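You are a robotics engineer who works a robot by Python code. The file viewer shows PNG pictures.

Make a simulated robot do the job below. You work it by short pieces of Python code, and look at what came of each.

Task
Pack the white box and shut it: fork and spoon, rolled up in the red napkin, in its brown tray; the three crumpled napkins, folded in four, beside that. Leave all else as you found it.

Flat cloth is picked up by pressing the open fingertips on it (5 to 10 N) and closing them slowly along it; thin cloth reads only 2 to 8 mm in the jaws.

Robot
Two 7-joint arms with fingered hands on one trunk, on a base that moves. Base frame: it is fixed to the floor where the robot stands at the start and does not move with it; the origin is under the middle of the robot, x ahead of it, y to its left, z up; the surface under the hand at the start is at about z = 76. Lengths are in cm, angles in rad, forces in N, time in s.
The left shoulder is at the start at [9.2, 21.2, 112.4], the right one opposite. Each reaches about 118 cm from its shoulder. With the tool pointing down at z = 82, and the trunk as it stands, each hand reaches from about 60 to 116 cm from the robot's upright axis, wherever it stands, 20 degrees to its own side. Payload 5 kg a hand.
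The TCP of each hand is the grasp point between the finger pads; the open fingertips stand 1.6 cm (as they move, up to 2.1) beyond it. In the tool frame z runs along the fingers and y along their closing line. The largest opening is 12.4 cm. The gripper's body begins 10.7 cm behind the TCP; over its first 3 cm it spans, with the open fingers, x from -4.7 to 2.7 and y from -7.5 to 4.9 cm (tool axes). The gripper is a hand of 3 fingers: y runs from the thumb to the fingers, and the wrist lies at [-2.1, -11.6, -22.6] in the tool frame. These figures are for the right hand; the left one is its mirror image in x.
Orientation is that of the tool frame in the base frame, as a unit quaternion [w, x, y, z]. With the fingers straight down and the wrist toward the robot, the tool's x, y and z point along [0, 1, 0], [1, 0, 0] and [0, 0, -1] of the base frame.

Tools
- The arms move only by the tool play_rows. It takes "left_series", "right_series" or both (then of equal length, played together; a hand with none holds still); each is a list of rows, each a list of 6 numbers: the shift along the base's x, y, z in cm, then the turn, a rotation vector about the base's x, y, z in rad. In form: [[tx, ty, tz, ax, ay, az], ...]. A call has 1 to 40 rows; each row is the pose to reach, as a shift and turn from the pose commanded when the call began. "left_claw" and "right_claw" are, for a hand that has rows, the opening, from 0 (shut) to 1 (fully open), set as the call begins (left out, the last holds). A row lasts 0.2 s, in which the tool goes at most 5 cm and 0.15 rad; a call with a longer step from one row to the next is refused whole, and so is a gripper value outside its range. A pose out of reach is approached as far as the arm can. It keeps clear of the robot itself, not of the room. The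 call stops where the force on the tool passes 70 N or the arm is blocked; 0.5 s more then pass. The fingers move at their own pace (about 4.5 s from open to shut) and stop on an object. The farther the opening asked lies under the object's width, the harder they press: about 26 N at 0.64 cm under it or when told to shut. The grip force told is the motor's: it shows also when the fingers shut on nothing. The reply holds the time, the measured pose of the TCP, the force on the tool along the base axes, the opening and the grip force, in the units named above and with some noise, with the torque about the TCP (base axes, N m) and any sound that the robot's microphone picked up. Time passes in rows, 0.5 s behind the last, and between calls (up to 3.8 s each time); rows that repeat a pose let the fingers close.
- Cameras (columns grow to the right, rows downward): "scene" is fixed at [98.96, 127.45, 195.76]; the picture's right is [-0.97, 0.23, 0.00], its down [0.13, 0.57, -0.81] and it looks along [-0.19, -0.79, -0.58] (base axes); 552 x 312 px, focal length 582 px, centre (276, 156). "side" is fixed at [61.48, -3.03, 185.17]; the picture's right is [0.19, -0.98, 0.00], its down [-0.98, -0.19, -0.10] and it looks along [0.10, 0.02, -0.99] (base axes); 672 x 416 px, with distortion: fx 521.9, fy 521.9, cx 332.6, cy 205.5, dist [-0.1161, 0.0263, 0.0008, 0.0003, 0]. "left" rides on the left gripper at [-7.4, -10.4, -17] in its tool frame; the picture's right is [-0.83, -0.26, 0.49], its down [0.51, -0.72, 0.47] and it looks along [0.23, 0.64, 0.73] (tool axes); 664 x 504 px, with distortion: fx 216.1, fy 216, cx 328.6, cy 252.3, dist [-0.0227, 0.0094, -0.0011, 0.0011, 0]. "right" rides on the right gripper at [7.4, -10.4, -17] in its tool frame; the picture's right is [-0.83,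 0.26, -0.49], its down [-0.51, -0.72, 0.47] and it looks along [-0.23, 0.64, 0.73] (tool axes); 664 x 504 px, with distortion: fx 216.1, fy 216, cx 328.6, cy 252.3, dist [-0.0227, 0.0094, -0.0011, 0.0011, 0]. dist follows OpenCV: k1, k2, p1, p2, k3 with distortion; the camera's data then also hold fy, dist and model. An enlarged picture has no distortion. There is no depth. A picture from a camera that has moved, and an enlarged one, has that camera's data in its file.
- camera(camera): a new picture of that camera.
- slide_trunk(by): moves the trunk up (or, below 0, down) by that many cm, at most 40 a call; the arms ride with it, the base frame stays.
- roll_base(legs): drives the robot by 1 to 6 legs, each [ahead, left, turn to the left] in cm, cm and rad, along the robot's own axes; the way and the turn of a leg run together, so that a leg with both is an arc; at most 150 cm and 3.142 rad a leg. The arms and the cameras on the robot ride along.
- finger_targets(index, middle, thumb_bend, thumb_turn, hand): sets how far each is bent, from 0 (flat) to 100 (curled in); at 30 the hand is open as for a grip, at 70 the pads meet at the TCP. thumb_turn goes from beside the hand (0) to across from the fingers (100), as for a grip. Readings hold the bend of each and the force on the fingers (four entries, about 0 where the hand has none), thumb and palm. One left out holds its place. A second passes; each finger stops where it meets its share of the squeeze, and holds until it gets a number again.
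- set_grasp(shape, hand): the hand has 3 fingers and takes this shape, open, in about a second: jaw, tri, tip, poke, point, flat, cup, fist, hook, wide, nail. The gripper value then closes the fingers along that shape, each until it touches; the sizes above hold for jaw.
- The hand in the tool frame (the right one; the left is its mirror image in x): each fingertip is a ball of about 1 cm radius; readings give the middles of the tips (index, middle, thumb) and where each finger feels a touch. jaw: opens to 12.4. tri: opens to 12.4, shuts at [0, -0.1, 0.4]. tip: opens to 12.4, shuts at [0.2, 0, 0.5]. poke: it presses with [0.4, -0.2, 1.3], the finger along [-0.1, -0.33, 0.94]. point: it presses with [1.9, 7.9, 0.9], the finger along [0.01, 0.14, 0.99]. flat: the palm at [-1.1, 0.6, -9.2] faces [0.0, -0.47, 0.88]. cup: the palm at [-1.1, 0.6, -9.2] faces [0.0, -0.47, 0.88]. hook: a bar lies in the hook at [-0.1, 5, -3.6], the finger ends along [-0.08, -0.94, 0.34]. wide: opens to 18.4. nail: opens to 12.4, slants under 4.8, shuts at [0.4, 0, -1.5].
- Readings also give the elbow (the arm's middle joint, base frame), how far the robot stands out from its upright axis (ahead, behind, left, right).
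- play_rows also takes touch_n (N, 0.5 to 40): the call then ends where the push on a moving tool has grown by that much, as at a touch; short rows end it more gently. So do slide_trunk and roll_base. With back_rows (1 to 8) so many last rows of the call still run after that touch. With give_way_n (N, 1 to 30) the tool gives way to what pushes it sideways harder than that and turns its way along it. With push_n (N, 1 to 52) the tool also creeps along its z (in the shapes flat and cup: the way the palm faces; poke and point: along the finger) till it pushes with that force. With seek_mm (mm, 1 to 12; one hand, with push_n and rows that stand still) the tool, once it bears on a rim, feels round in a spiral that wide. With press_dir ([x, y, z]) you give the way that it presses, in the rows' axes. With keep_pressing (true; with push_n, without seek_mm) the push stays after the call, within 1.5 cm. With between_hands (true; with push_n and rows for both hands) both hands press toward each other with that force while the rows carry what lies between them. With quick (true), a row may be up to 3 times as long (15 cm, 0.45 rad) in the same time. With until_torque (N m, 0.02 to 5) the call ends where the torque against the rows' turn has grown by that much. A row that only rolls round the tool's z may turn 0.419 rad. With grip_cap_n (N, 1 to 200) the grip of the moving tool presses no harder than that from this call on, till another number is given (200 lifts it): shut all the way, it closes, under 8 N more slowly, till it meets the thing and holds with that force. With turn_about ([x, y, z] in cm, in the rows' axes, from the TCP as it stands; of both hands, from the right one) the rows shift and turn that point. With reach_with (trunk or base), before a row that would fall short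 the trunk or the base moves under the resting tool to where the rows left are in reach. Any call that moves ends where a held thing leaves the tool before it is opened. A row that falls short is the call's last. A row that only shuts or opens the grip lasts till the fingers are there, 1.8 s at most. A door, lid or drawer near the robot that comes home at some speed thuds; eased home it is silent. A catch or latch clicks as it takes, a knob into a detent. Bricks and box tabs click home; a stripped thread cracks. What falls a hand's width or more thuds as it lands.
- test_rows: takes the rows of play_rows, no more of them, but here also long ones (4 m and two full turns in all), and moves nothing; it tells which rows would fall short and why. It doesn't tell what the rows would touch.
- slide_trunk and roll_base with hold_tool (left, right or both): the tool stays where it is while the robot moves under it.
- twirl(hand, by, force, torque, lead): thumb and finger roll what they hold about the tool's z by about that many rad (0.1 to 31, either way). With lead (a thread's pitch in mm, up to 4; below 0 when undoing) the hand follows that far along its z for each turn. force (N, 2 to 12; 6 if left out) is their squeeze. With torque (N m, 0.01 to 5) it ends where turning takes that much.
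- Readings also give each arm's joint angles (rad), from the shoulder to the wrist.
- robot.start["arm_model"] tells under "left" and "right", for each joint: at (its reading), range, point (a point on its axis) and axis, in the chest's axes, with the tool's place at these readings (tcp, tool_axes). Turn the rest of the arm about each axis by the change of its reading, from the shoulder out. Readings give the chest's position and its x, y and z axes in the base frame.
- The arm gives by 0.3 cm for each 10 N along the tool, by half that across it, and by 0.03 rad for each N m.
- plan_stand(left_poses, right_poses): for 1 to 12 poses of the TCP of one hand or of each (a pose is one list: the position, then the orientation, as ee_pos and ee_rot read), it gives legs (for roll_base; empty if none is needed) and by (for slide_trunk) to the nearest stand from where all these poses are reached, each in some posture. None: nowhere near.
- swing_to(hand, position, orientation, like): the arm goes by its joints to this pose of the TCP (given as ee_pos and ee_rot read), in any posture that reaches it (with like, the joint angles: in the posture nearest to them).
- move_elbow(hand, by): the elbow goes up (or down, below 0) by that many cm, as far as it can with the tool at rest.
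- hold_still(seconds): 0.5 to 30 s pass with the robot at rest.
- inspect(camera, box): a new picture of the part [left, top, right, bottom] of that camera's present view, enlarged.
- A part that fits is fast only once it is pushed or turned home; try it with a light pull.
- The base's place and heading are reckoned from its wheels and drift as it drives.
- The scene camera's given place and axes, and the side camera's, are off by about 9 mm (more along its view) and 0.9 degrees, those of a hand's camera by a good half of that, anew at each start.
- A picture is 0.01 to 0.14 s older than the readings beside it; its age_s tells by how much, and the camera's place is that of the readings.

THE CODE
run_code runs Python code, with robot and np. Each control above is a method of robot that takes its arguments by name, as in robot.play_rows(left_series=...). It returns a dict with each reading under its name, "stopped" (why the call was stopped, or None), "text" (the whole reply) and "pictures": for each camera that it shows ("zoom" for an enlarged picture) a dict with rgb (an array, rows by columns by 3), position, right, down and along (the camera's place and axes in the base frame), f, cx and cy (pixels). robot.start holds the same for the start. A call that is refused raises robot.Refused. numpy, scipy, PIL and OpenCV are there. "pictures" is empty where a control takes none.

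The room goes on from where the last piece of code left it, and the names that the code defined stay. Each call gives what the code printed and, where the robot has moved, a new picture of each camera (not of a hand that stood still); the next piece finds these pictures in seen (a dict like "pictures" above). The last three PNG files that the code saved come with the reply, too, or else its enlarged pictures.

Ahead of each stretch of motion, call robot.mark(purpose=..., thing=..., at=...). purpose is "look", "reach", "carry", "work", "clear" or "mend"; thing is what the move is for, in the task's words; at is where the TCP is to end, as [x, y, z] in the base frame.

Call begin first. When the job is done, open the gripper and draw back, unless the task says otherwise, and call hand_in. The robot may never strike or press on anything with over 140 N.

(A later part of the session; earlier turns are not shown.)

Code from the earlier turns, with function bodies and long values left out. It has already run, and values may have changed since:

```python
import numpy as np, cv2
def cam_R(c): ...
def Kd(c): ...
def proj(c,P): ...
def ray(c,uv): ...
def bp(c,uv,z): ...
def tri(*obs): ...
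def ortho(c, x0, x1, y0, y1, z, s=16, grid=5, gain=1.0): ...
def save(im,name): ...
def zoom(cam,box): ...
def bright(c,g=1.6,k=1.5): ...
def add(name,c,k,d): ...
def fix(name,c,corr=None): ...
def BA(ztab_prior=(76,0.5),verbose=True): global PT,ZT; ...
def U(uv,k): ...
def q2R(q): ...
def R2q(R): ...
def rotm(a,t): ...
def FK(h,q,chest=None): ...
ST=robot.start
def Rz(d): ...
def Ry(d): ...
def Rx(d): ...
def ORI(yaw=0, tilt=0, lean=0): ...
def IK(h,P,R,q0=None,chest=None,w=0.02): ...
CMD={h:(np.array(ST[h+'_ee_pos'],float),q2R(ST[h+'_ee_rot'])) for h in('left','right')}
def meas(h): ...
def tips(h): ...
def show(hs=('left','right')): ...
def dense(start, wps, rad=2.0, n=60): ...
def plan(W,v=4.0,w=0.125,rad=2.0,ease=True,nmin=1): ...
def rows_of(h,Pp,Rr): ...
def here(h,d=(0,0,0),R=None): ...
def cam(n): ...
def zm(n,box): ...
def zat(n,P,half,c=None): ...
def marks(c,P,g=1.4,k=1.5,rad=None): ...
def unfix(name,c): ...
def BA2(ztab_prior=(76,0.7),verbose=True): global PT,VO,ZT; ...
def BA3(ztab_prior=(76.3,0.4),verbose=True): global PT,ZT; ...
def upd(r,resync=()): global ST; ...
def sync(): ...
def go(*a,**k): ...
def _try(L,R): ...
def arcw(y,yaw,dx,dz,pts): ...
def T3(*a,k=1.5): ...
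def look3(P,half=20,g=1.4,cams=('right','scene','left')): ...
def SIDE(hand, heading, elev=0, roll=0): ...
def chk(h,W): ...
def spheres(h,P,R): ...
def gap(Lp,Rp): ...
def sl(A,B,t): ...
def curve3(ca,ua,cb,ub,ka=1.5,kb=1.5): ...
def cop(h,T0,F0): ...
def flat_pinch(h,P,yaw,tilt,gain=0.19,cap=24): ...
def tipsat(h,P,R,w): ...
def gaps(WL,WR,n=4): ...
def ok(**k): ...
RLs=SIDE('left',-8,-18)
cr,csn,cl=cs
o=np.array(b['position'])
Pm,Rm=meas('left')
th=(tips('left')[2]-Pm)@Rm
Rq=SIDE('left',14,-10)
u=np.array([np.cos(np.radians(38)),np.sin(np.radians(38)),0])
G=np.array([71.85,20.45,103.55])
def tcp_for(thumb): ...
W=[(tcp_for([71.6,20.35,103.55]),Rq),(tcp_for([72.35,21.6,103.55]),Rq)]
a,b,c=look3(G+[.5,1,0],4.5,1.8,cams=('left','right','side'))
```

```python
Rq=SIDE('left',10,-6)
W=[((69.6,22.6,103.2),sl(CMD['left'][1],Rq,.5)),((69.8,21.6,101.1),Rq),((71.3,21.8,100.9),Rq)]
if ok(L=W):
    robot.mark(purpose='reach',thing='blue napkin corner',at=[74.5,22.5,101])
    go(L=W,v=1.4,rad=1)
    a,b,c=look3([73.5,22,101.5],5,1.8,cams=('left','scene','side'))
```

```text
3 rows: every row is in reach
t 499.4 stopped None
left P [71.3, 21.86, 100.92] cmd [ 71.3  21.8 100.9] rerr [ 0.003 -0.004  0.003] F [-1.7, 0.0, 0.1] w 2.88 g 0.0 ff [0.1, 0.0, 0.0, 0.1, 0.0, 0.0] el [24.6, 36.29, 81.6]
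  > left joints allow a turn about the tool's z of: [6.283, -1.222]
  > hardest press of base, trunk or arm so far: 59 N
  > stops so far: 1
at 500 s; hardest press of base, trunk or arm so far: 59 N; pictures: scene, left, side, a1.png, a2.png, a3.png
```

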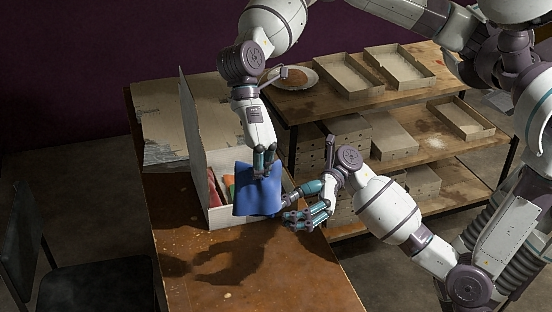

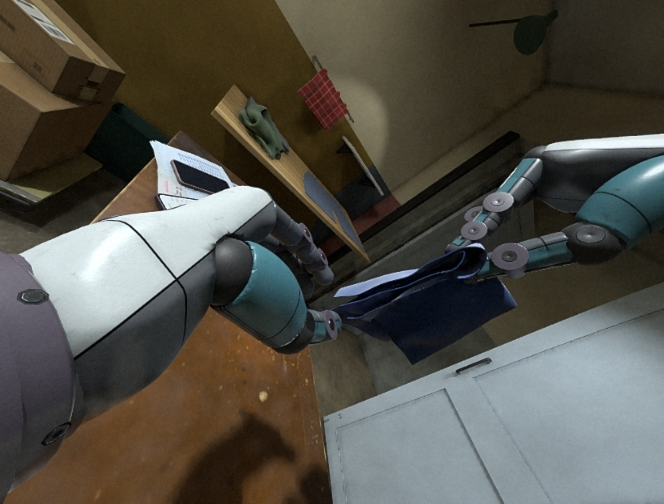

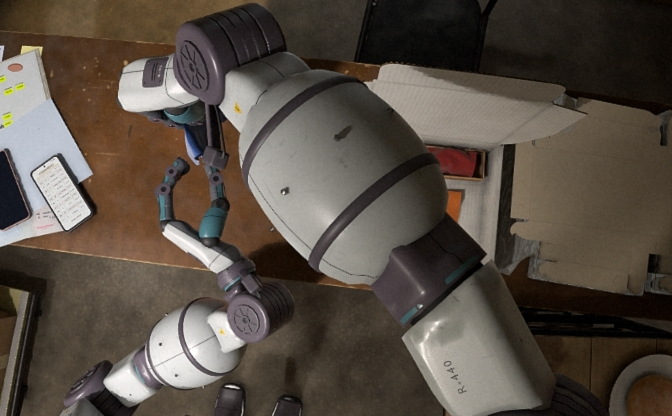

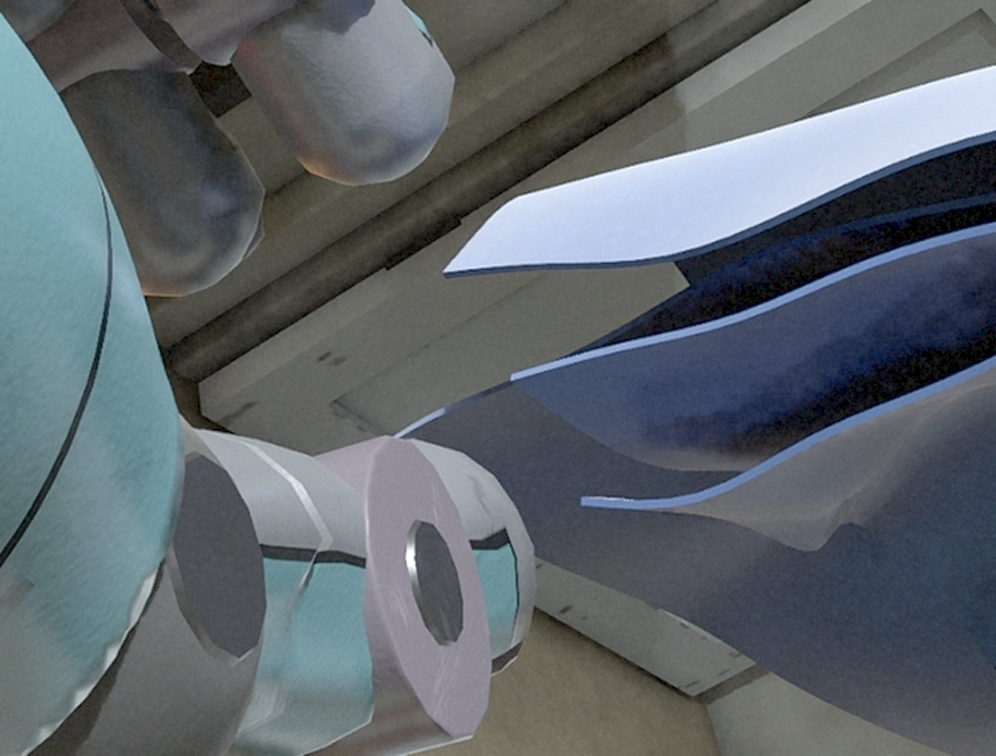

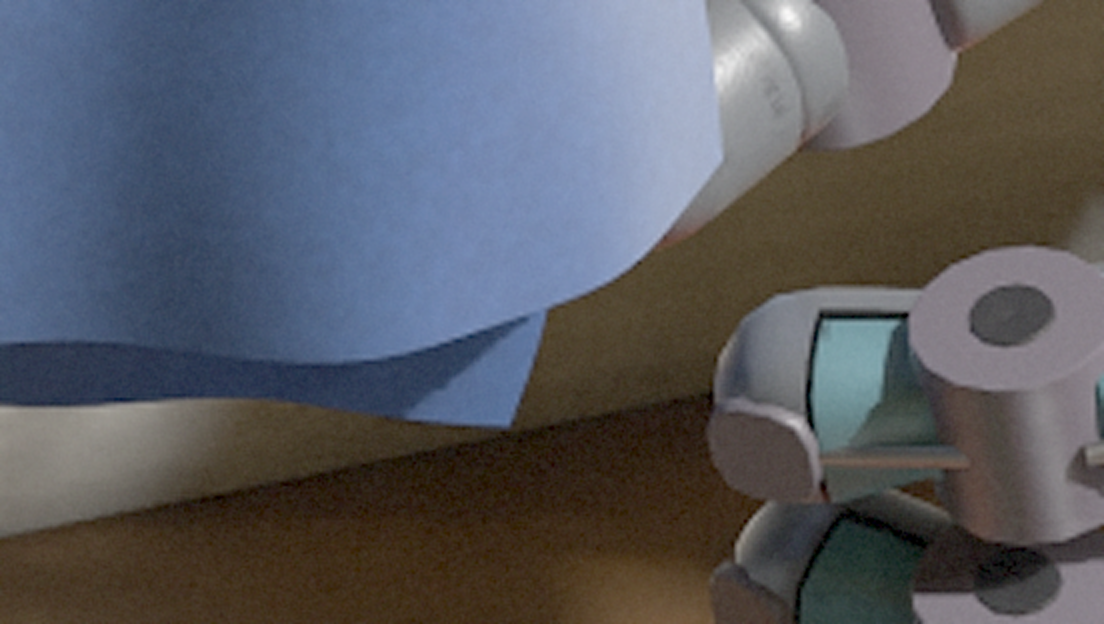

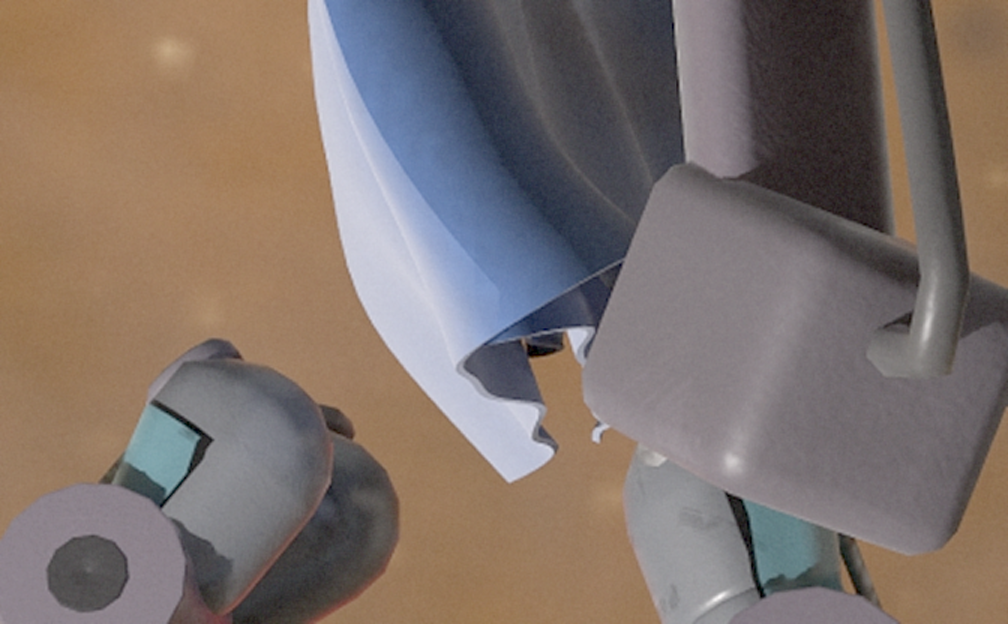

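```python
print(tri((b,U((512,427),2)),(c,U((527,357),1.5))),tri((b,U((512,427),2)),(c,U((527,357),1.5)),(a,U((375,452),1.5))))
print('T',tri((b,U((722,158),2)),(c,U((510,483),1.5))),tri((b,U((722,158),2)),(a,U((443,273),1.5))))
print(tips('left').round(2),proj(b,tips('left'))*2,proj(c,tips('left'))*1.5)
# heights along the two lower edges, on the vertical planes through them
def onplane(cam_,uv,k,P0,n):
    o=np.array(cam_['position']);d=ray(cam_,U(uv,k));t=((np.array(P0)-o)@n)/(d@n);return (o+t[:,None]*d).round(2)
print(onplane(b,[(512,427),(400,418),(250,398),(100,403)],2,(73.4,22.1,100),np.array([-.17,.98,0])))
print(onplane(b,[(620,275),(545,310),(400,357),(300,364),(150,345)],2,(73.4,23.5,100),np.array([-.1,.99,0])))
```

```text
(array([ 73.69,  22.05, 100.26]), [array([22.3,  1.6]), array([ 12.5, -23.4])]) (array([ 73.62,  22.02, 100.  ]), [array([25.1, 10.5]), array([ 17.7, -15.8]), array([13.3, -0.4])])
T (array([ 71.8 ,  21.3 , 102.62]), [array([7.7, 0.4]), array([ 4.4, -8.2])]) (array([ 71.64,  21.48, 102.46]), [array([18.3, 12.2]), array([24.7, 15.9])])
[[ 71.48  24.31 101.81]
 [ 71.15  24.27  99.23]
 [ 72.09  19.41 100.86]] [[845.05094518 428.7204487 ]
 [872.50145122 628.21710707]
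 [657.76193274 177.36525635]] [[243.878519   455.95859094]
 [312.04749331 530.81018495]
 [744.2953169  509.92315743]]
[[ 74.16  22.23 100.55]
 [ 75.28  22.43 101.04]
 [ 76.76  22.68 101.79]
 [ 78.22  22.94 102.23]]
[[ 73.45  23.51 103.38]
 [ 74.17  23.58 103.15]
 [ 75.57  23.72 102.96]
 [ 76.53  23.82 103.14]
 [ 77.96  23.96 103.76]]
at 500 s; hardest press of base, trunk or arm so far: 59 N; pictures: none, as the robot has not moved
```

```python
go(L=[((73.2,22.1,100.95),Rq),((74.7,22.35,101.05),Rq)],v=1.0,rad=0.5,quiet=True)
go(L=[here('left')],lc=0,nmin=1,hold=3,grip_cap_n=22)
a,b,c=look3([74.5,22,101.8],5,1.9,cams=('left','scene','right'))
```

```text
t 503.6 stopped None
left P [74.65, 22.36, 101.06] cmd [ 74.7   22.35 101.05] rerr [ 0.003 -0.004  0.003] F [-1.7, 0.1, -0.1] w 0.0 g 22.1 ff [0.0, 0.1, 0.1, 0.0, 0.0, 0.0] el [26.61, 36.01, 82.41]
  > left joints allow a turn about the tool's z of: [6.283, -1.222]
  > hardest press of base, trunk or arm so far: 59 N
  > stops so far: 1
at 504 s; hardest press of base, trunk or arm so far: 59 N; pictures: scene, left, side, a1.png, a2.png, a3.png
```

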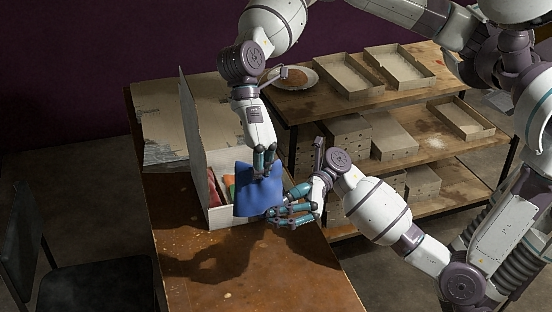

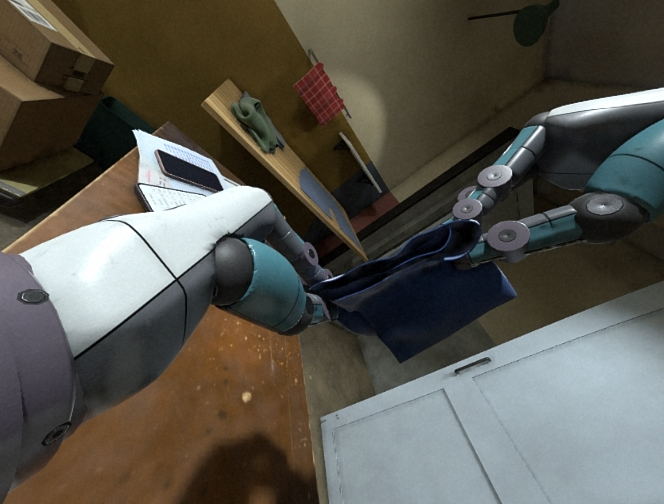

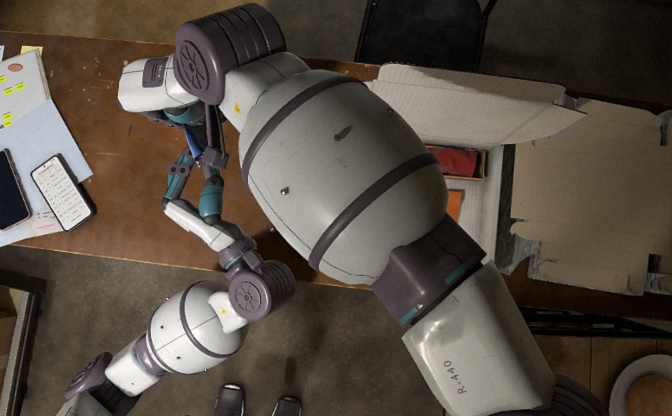

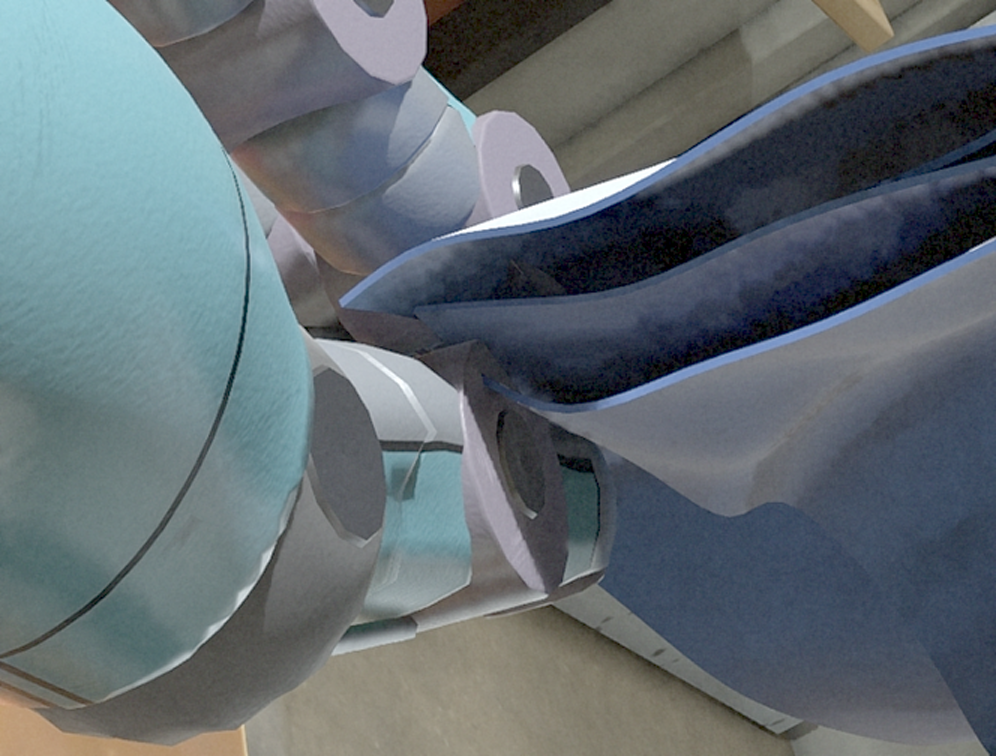

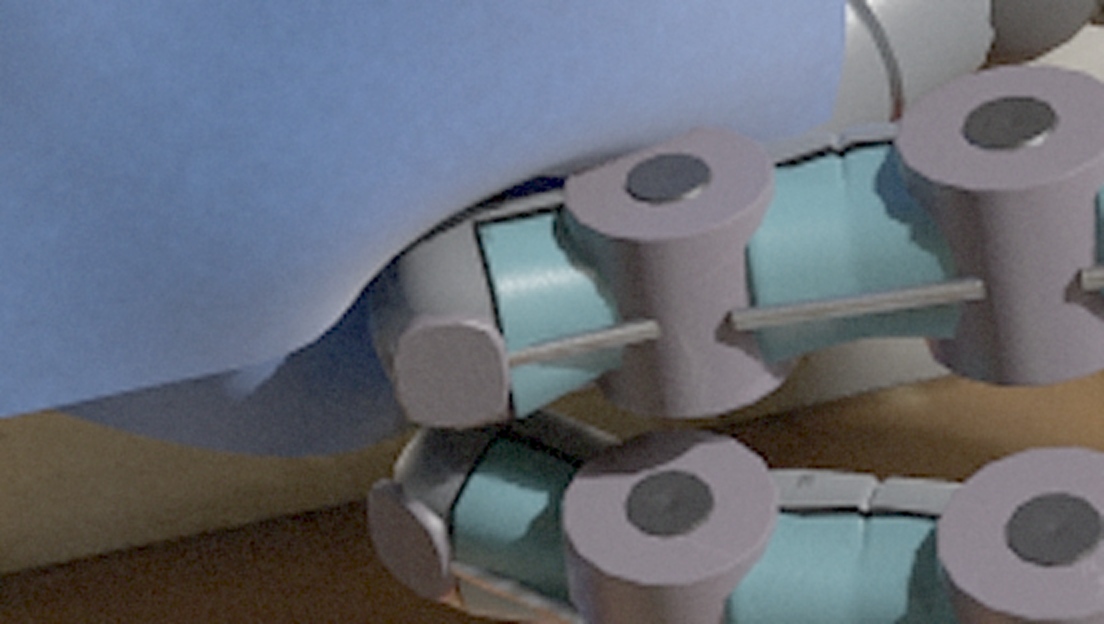

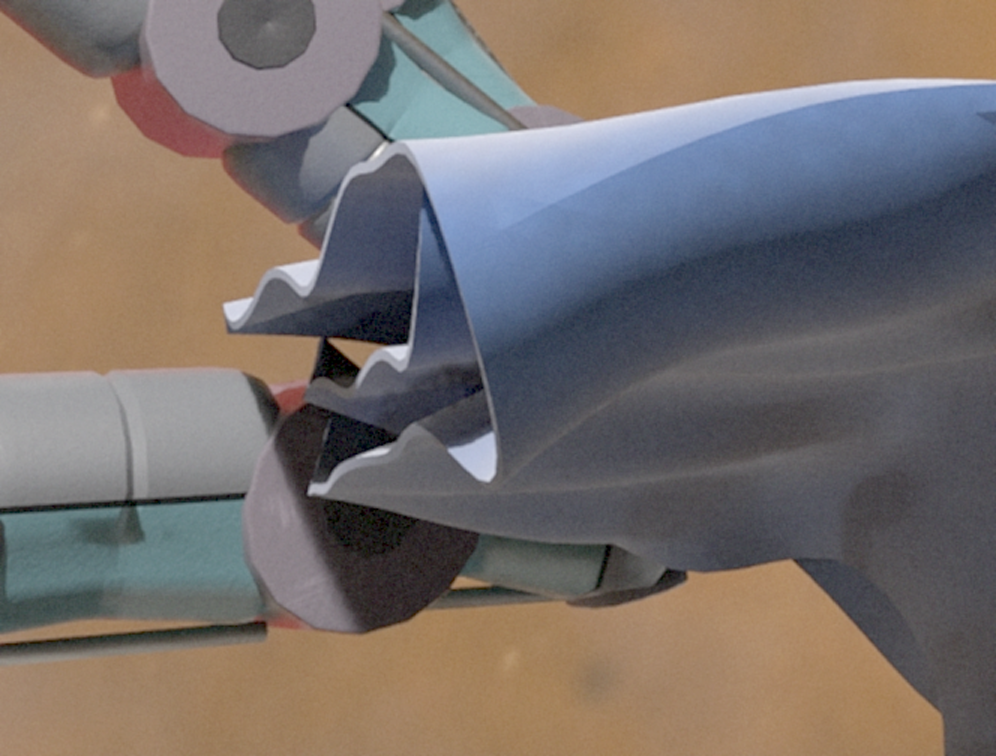

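```python
RL0=CMD['left'][1];RR0=CMD['right'][1]
RLa=SIDE('left',-25,-42);RRa=ORI(75,15,0)
W1L=[((73.5,27,103.5),sl(RL0,RLa,.45)),((73,29.5,109),RLa)]
W1R=[((77.5,19.5,112),sl(RR0,RRa,.5)),((77,17,108),RRa)]
RLb=ORI(-20,16,0);Rs=SIDE('right',52,-22)
W2L=[((73.5,29,110.5),sl(RLa,RLb,.25)),((74,28,112),sl(RLa,RLb,.6)),((74.5,27,112.5),RLb)]
W2R=[((75,13.5,109),sl(RRa,Rs,.15)),((69,10.5,104.5),sl(RRa,Rs,.55)),((65,11,99.5),Rs)]
print(gaps(W1L+W2L,W1R+W2R,3));chk('left',W1L+W2L);chk('right',W1R+W2R);ok(L=W1L+W2L,R=W1R+W2R)
```

```text
[(9.2, 12.7), (8.1, 12.0), (7.8, 12.0), (7.4, 11.3), (7.4, 11.7), (7.6, 13.2), (8.6, 13.9), (9.7, 14.7), (10.9, 15.6), (12.2, 16.6), (14.1, 17.9), (16.2, 19.7), (17.0, 20.5), (18.1, 21.5), (19.0, 22.7)]
left [ 73.5  27.  103.5] [ 0.79  0.24 -0.56  2.17 -0.76 -1.64  2.14] 0.0 [[26.0, 42.0, 83.0], [51.0, 17.0, 109.0]]
left [ 73.   29.5 109. ] [ 0.97  0.32 -0.36  2.27 -0.16 -1.86  1.7 ] 0.0 [[33.0, 47.0, 88.0], [52.0, 27.0, 123.0]]
left [ 73.5  29.  110.5] [ 1.02  0.45 -0.37  2.27  0.07 -1.74  1.43] 0.0 [[33.0, 53.0, 91.0], [52.0, 30.0, 124.0]]
left [ 74  28 112] [ 1.12  0.58 -0.39  2.21  0.41 -1.58  1.02] 0.0 [[35.0, 58.0, 96.0], [54.0, 33.0, 127.0]]
left [ 74.5  27.  112.5] [ 1.28  0.67 -0.49  2.09  0.76 -1.49  0.46] 0.0 [[38.0, 61.0, 102.0], [59.0, 35.0, 131.0]]
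right [ 77.5  19.5 112. ] [ 2.43  0.44 -2.05  1.49 -0.6   0.7   2.28] 0.0 [[48.0, -27.0, 142.0], [78.0, 5.0, 133.0]]
right [ 77  17 108] [ 2.37  0.56 -2.08  1.62 -0.61  0.48  2.3 ] 0.0 [[47.0, -32.0, 139.0], [75.0, 0.0, 127.0]]
right [ 75.   13.5 109. ] [ 2.41  0.7  -2.13  1.78 -0.53  0.27  2.44] 0.0 [[43.0, -38.0, 139.0], [70.0, -6.0, 125.0]]
right [ 69.   10.5 104.5] [ 2.25  0.92 -2.16  2.16 -0.29 -0.45  2.63] 0.0 [[38.0, -45.0, 131.0], [55.0, -9.0, 113.0]]
right [65.  11.  99.5] [ 1.68  0.84 -1.76  2.35 -0.19 -1.32  2.98] 0.0 [[39.0, -42.0, 114.0], [43.0, 1.0, 106.0]]
26 rows: every row is in reach
at 504 s; hardest press of base, trunk or arm so far: 59 N; pictures: scene, side
```

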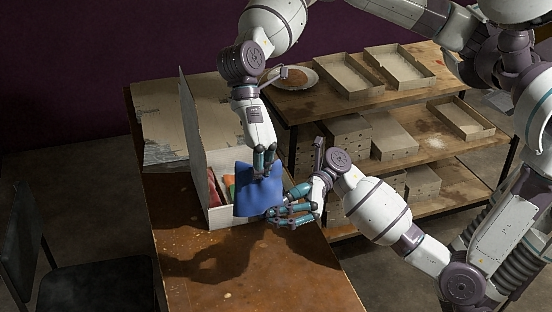

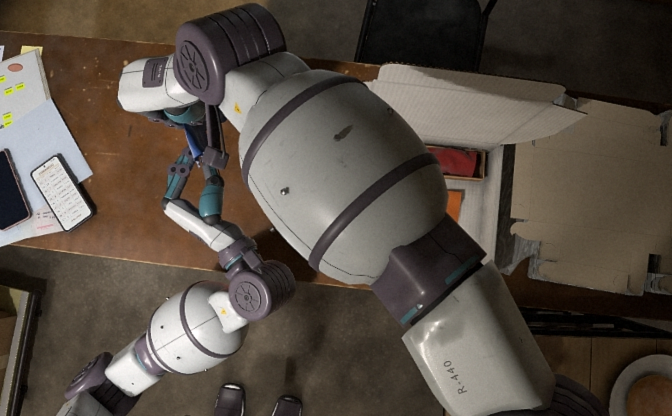

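```python
robot.mark(purpose='mend',thing='blue napkin (open it out again)',at=[74.5,27,112.5])
go(L=W1L,R=W1R,v=3,rad=2)
if ST['left_grip_force']>10 and not ST['stopped']:
    go(R=[here('right',(0,-.3,.2))],rc=3.2,nmin=3,quiet=True)
    go(L=W2L,R=W2R,rc=3.2,v=3,rad=2)
cs=look3((74,25,97),22,1.6,cams=('right','scene','left'))
```

```text
t 505.7 stopped None
left P [73.02, 29.34, 108.85] cmd [ 73.   29.5 109. ] rerr [ 0.001 -0.001 -0.007] F [0.5, -5.3, -1.8] w 0.0 g 21.7 ff [0.0, 0.0, 0.0, 0.1, 0.0, 0.0] el [32.5, 47.2, 88.01]
right P [76.91, 17.14, 108.02] cmd [ 77.  17. 108.] rerr [ 0.004  0.004 -0.001] F [-1.0, 4.8, 2.0] w 0.0 g 24.6 ff [0.0, 0.0, 0.0, 0.0, 0.0, 0.1] el [46.89, -32.02, 139.4]
  > left joints allow a turn about the tool's z of: [2.094, -0.698]
  > right joints allow a turn about the tool's z of: [0.524, -5.76]
  > hardest press of base, trunk or arm so far: 59 N
  > stops so far: 1
t 512.1 stopped None
left P [74.52, 27.0, 112.52] cmd [ 74.5  27.  112.5] rerr [ 0.003 -0.008  0.001] F [0.2, 0.1, 0.1] w 0.0 g 21.7 ff [0.0, 0.1, 0.0, 0.0, 0.0, 0.0] el [37.3, 62.01, 103.2]
right P [65.0, 10.96, 99.51] cmd [65.  11.  99.5] rerr [-0.006 -0.     0.005] F [-0.3, 0.0, -0.1] w 3.14 g 0.1 ff [0.1, 0.1, 0.0, 0.0, 0.0, 0.1] el [35.68, -42.89, 107.5]
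  > left joints allow a turn about the tool's z of: [3.665, -0.873]
  > right joints allow a turn about the tool's z of: [1.571, -3.665]
  > hardest press of base, trunk or arm so far: 59 N
  > stops so far: 1
at 514 s; hardest press of base, trunk or arm so far: 59 N; pictures: scene, right, left, side, a1.png, a2.png, a3.png
```

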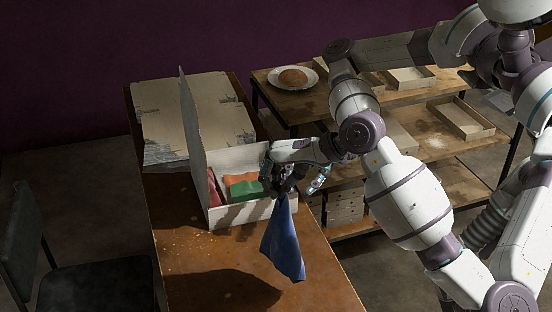

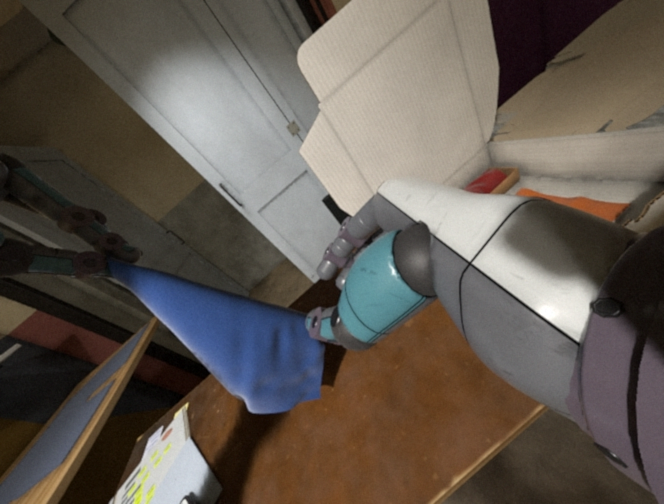

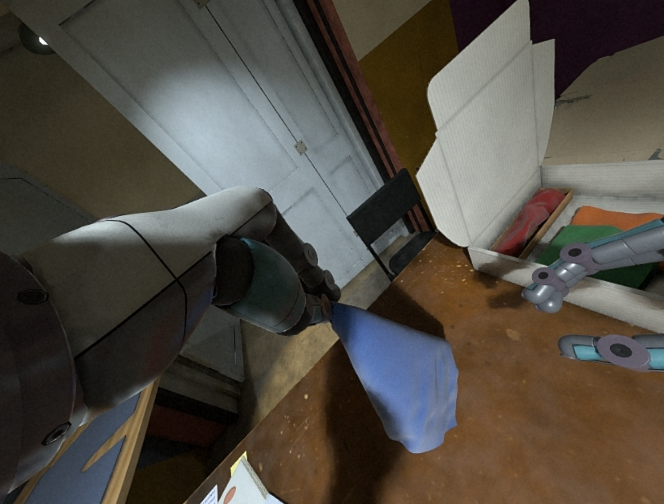

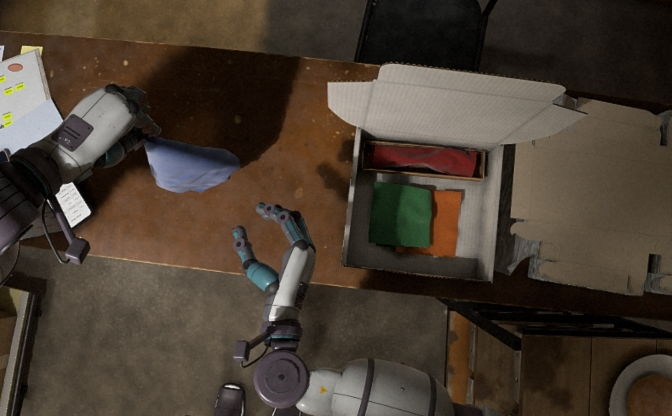

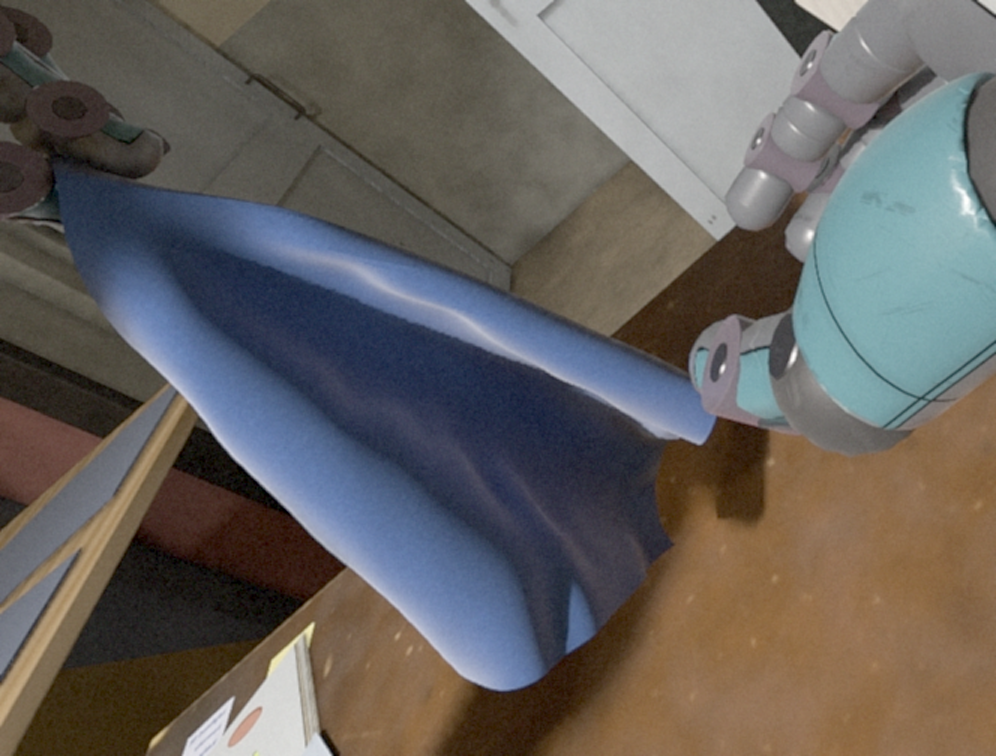

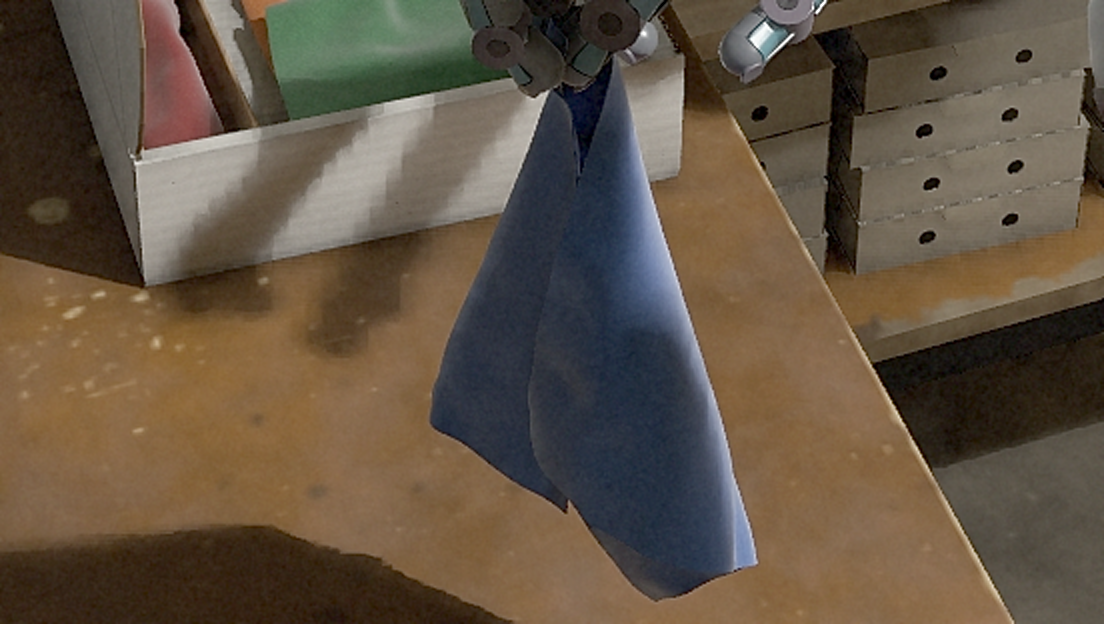

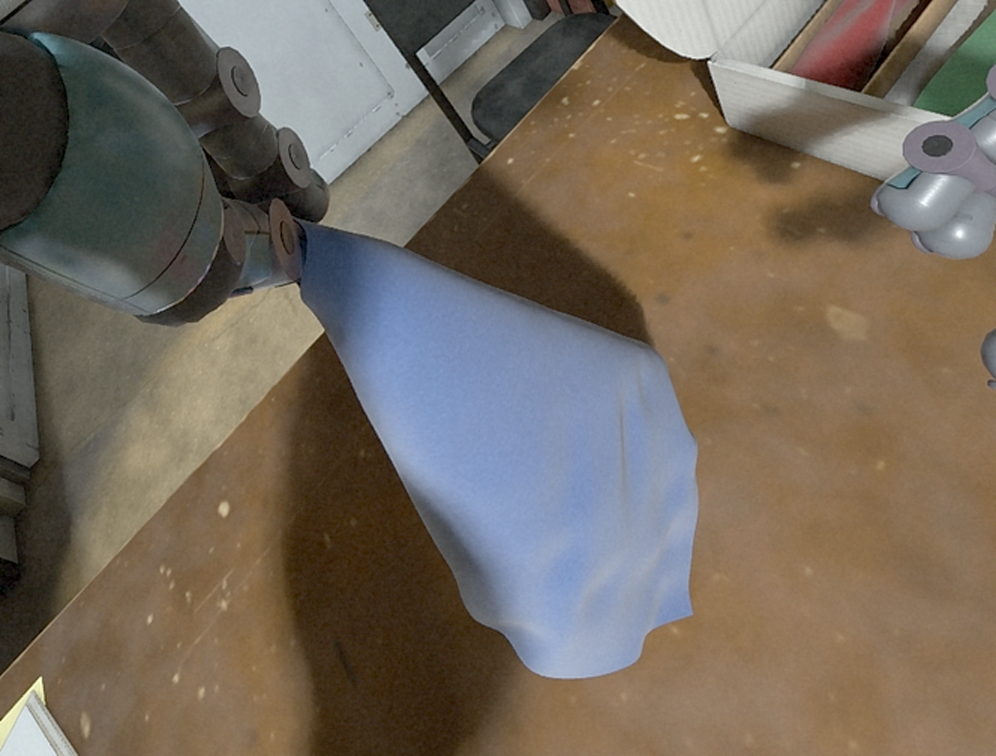

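```python
cs=look3((74,25,93),14,1.9,cams=('scene','side','right'))
```

```text
at 516 s; hardest press of base, trunk or arm so far: 59 N; pictures: a1.png, a2.png, a3.png
```

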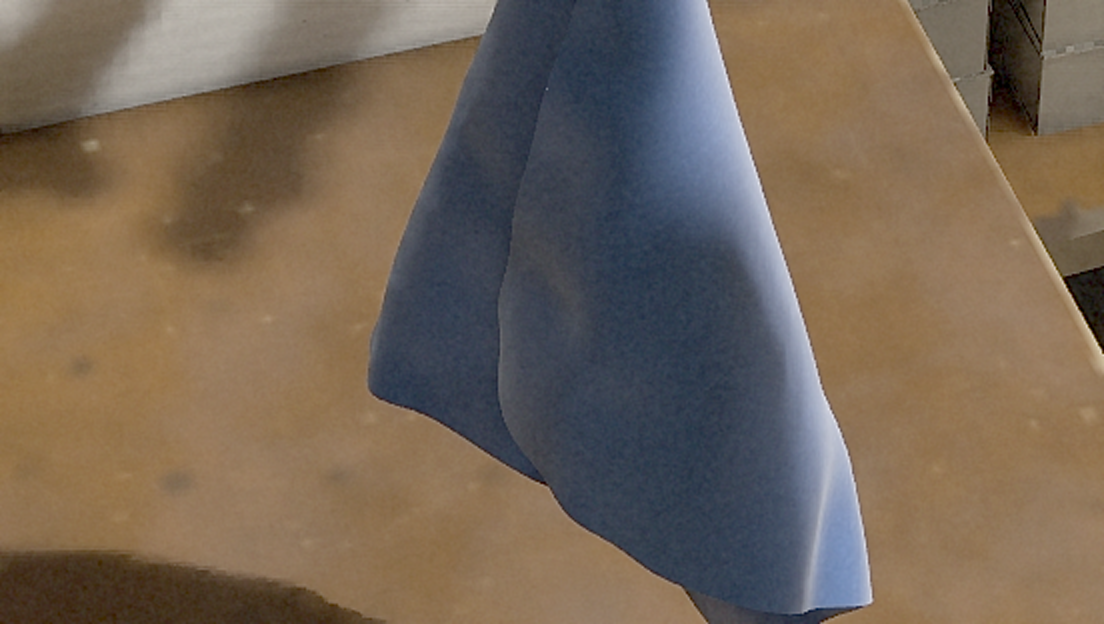

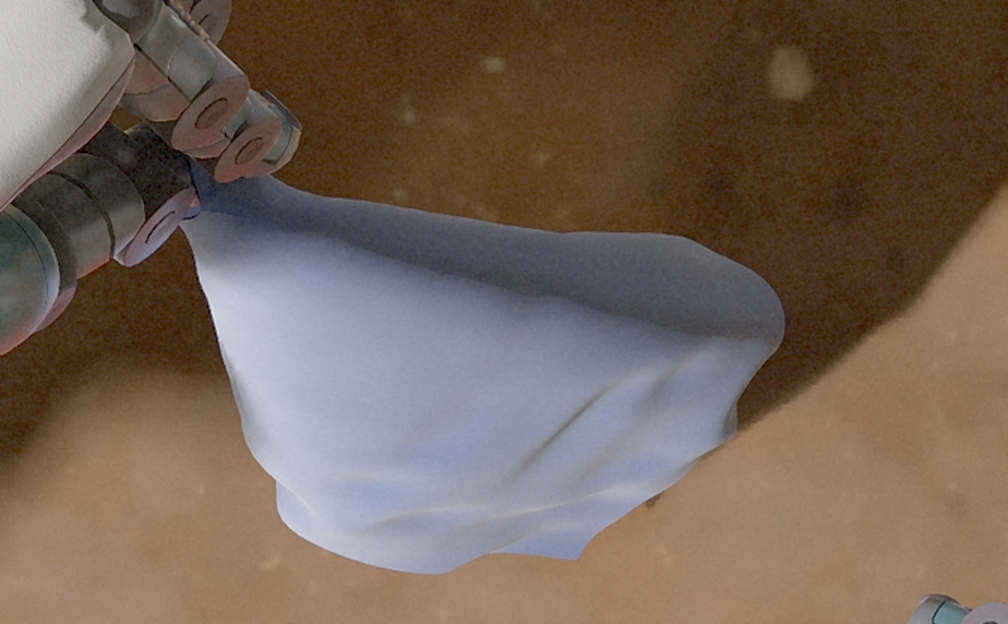

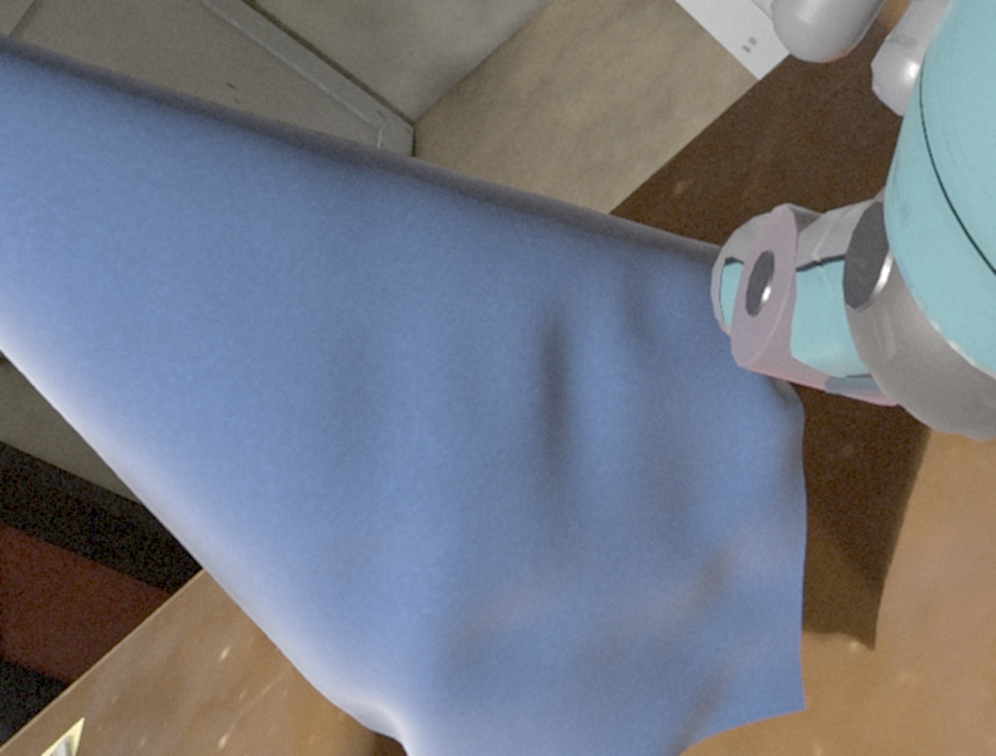

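```python
a=zat('scene',(76,27,91),8);save(bright(a,2.4,2),'a1.png')
b=zat('scene',(75,27,106),8);save(bright(b,2.4,2),'a2.png')
c=zat('left',(74,26,95),14);save(bright(c,1.8,1.5),'a3.png')
sc=cs[0]
for u in [(370,395),(548,485),(500,350),(570,515),(872,603)]:
    print(u,[bp(sc,U(u,2),z)[0].round(1).tolist() for z in (87,90)])
```

```text
(370, 395) [[78.0, 20.8, 87.0], [78.6, 23.7, 90.0]]
(548, 485) [[74.1, 25.0, 87.0], [74.8, 27.8, 90.0]]
(500, 350) [[74.3, 19.9, 87.0], [75.0, 22.9, 90.0]]
(570, 515) [[73.8, 26.1, 87.0], [74.5, 28.9, 90.0]]
(872, 603) [[67.0, 30.7, 87.0], [67.9, 33.4, 90.0]]
at 516 s; hardest press of base, trunk or arm so far: 59 N; pictures: a1.png, a2.png, a3.png
```

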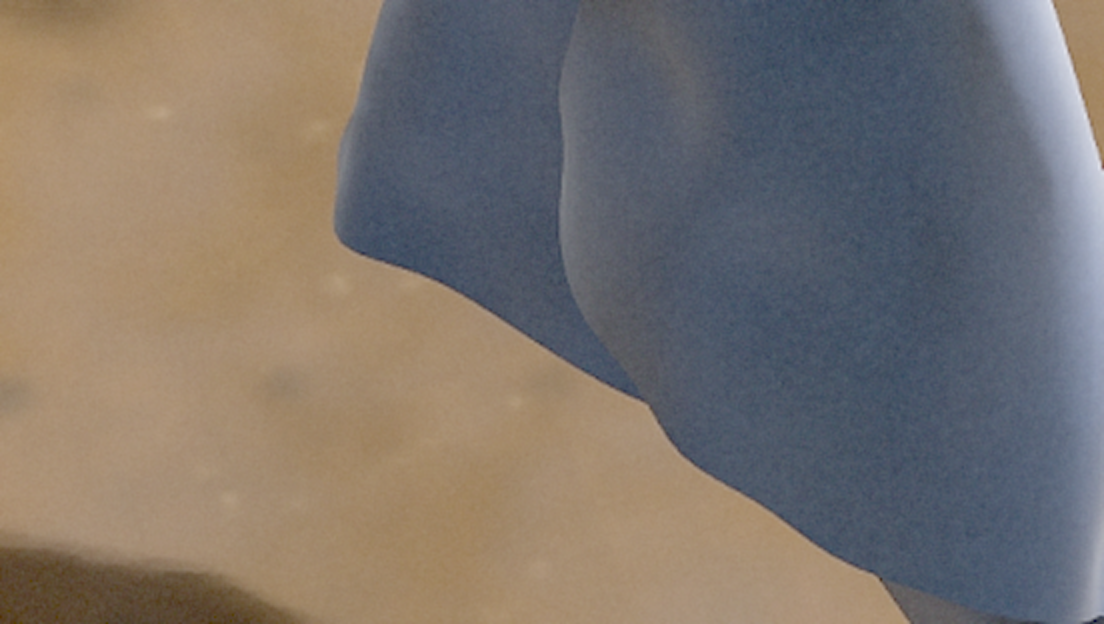

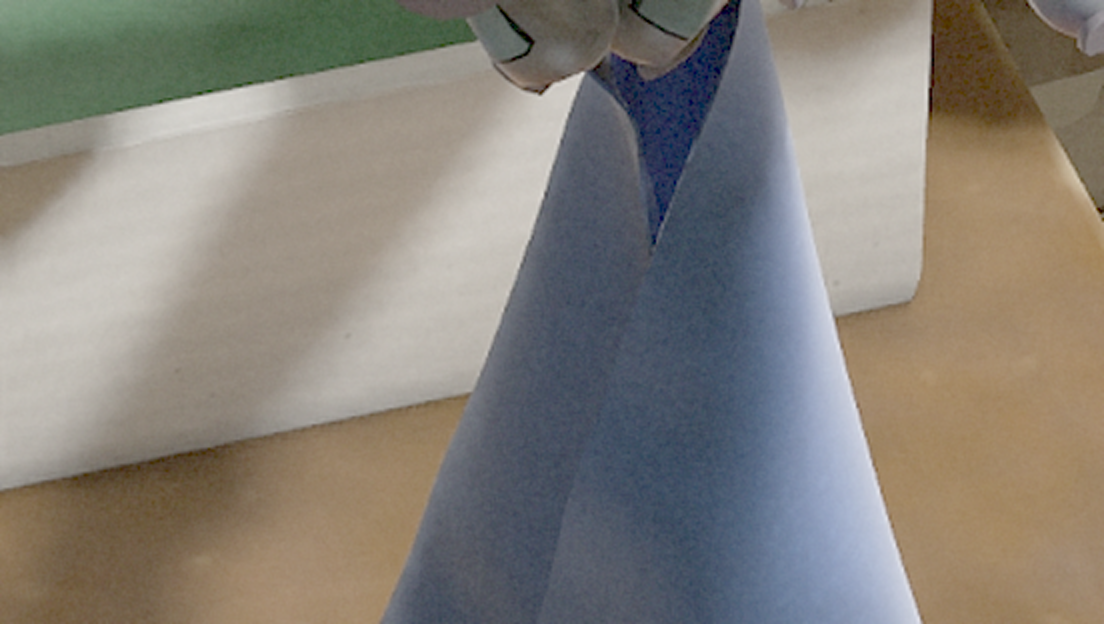

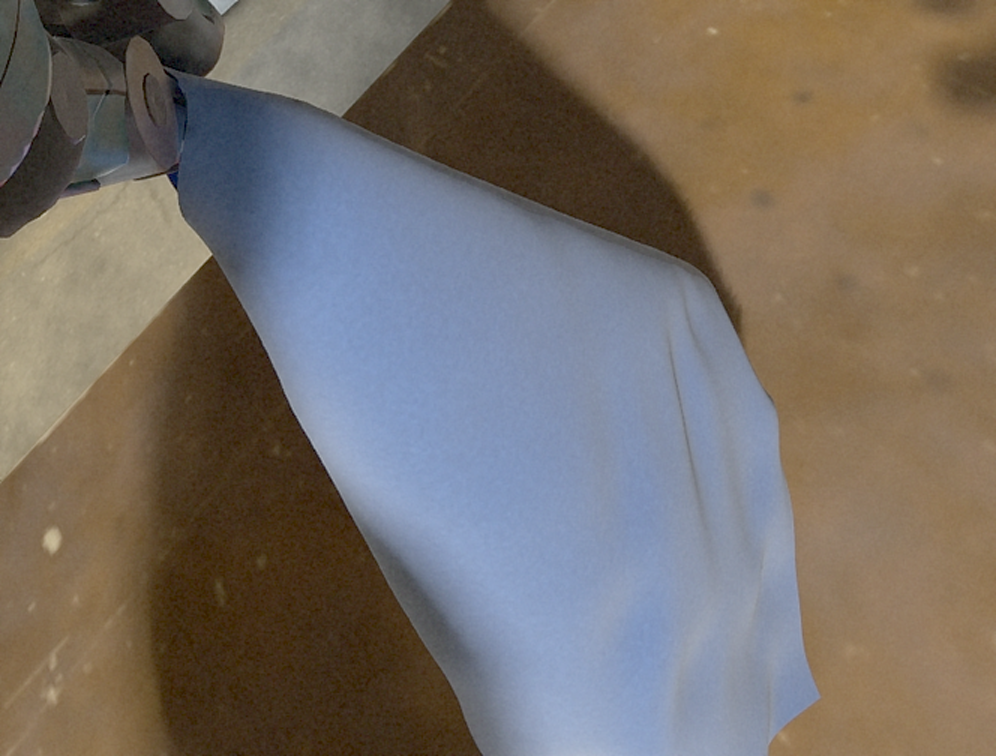

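```python
RL0=CMD['left'][1];RLc=ORI(-72,0,72)
print(RLc.round(2))
W=[((75.5,26.5,112.5),sl(RL0,RLc,.33)),((76.5,26,112.8),sl(RL0,RLc,.66)),((77.5,25.5,113),RLc)]
chk('left',W);print([gap(w,CMD['right']) for w in W]);ok(L=W)
```

```text
[[ 0.29  0.31  0.9 ]
 [ 0.1  -0.95  0.29]
 [ 0.95  0.   -0.31]]
left [ 75.5  26.5 112.5] [ 1.34  0.73 -0.65  2.15  0.62 -1.36  0.19] 0.0 [[37.0, 63.0, 105.0], [57.0, 32.0, 129.0]]
left [ 76.5  26.  112.8] [ 1.37  0.79 -0.8   2.19  0.47 -1.21 -0.1 ] 0.0 [[36.0, 65.0, 107.0], [55.0, 30.0, 126.0]]
left [ 77.5  25.5 113. ] [ 1.39  0.87 -0.93  2.21  0.32 -1.   -0.41] 0.0 [[35.0, 68.0, 108.0], [54.0, 30.0, 122.0]]
[(np.float64(15.1), 0, 0), (np.float64(15.0), 0, 0), (np.float64(15.7), 3, 7)]
13 rows: every row is in reach
at 516 s; hardest press of base, trunk or arm so far: 59 N; pictures: scene, side
```

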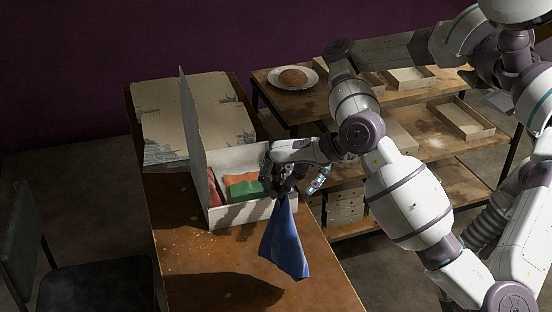

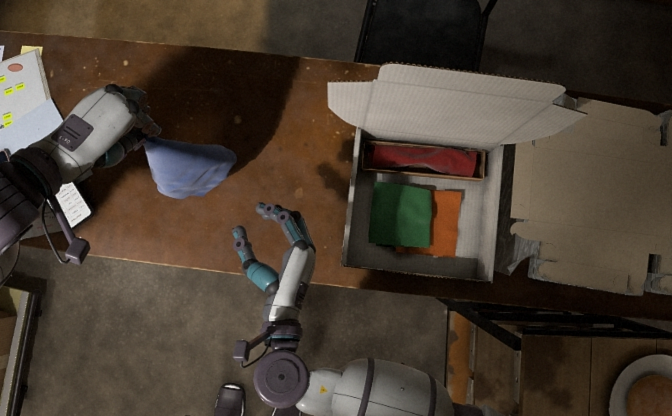

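```python
robot.mark(purpose='work',thing='blue napkin (bring the next corner out)',at=[77.5,25.5,113])
go(L=W,v=3,rad=2)
robot.camera('scene')
cs=look3((77,24,96),18,1.8,cams=('right','scene','left'))
```

```text
t 519.1 stopped None
left P [77.48, 25.53, 113.0] cmd [ 77.5  25.5 113. ] rerr [ 0.002 -0.    -0.003] F [-1.7, 0.1, -0.4] w 0.0 g 22.0 ff [0.0, 0.1, 0.1, 0.0, 0.0, 0.0] el [34.7, 67.32, 107.81]
  > left joints allow a turn about the tool's z of: [3.84, -2.269]
  > hardest press of base, trunk or arm so far: 59 N
  > stops so far: 1
Traceback (most recent call last):
  File "code229", line 3, in <module>
    robot.camera('scene')
    ~~~~~~~~~~~~^^^^^^^^^
TypeError: Robot.__getattr__.<locals>.call() takes 0 positional arguments but 1 was given
at 519 s; hardest press of base, trunk or arm so far: 59 N; pictures: scene, left, side
```

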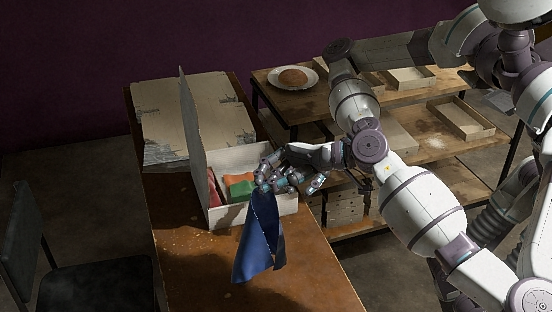

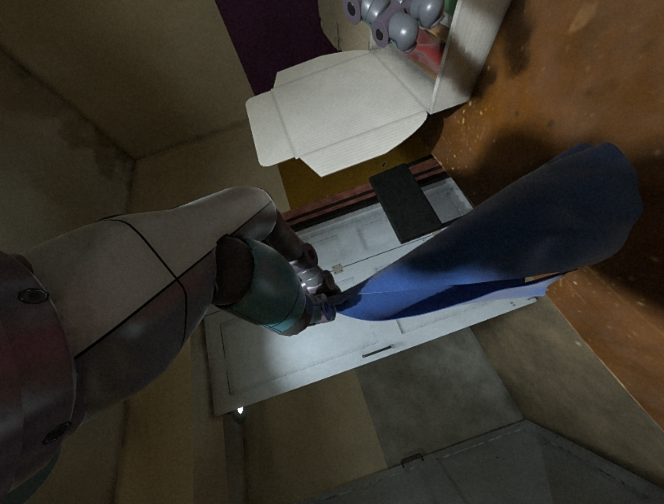

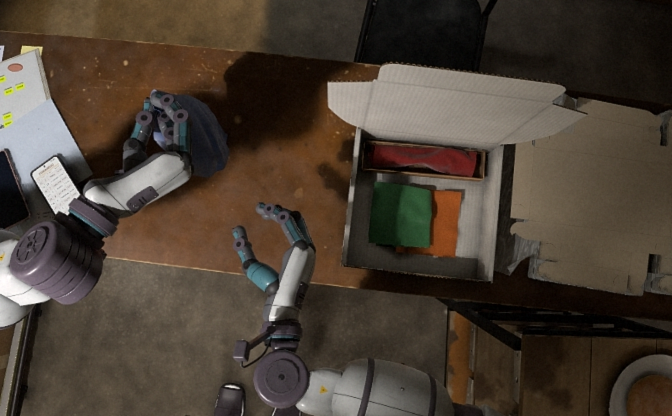

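```python
cs=look3((77,25,97),19,1.9,cams=('right','scene','left'))
```

```text
at 521 s; hardest press of base, trunk or arm so far: 59 N; pictures: a1.png, a2.png, a3.png
```

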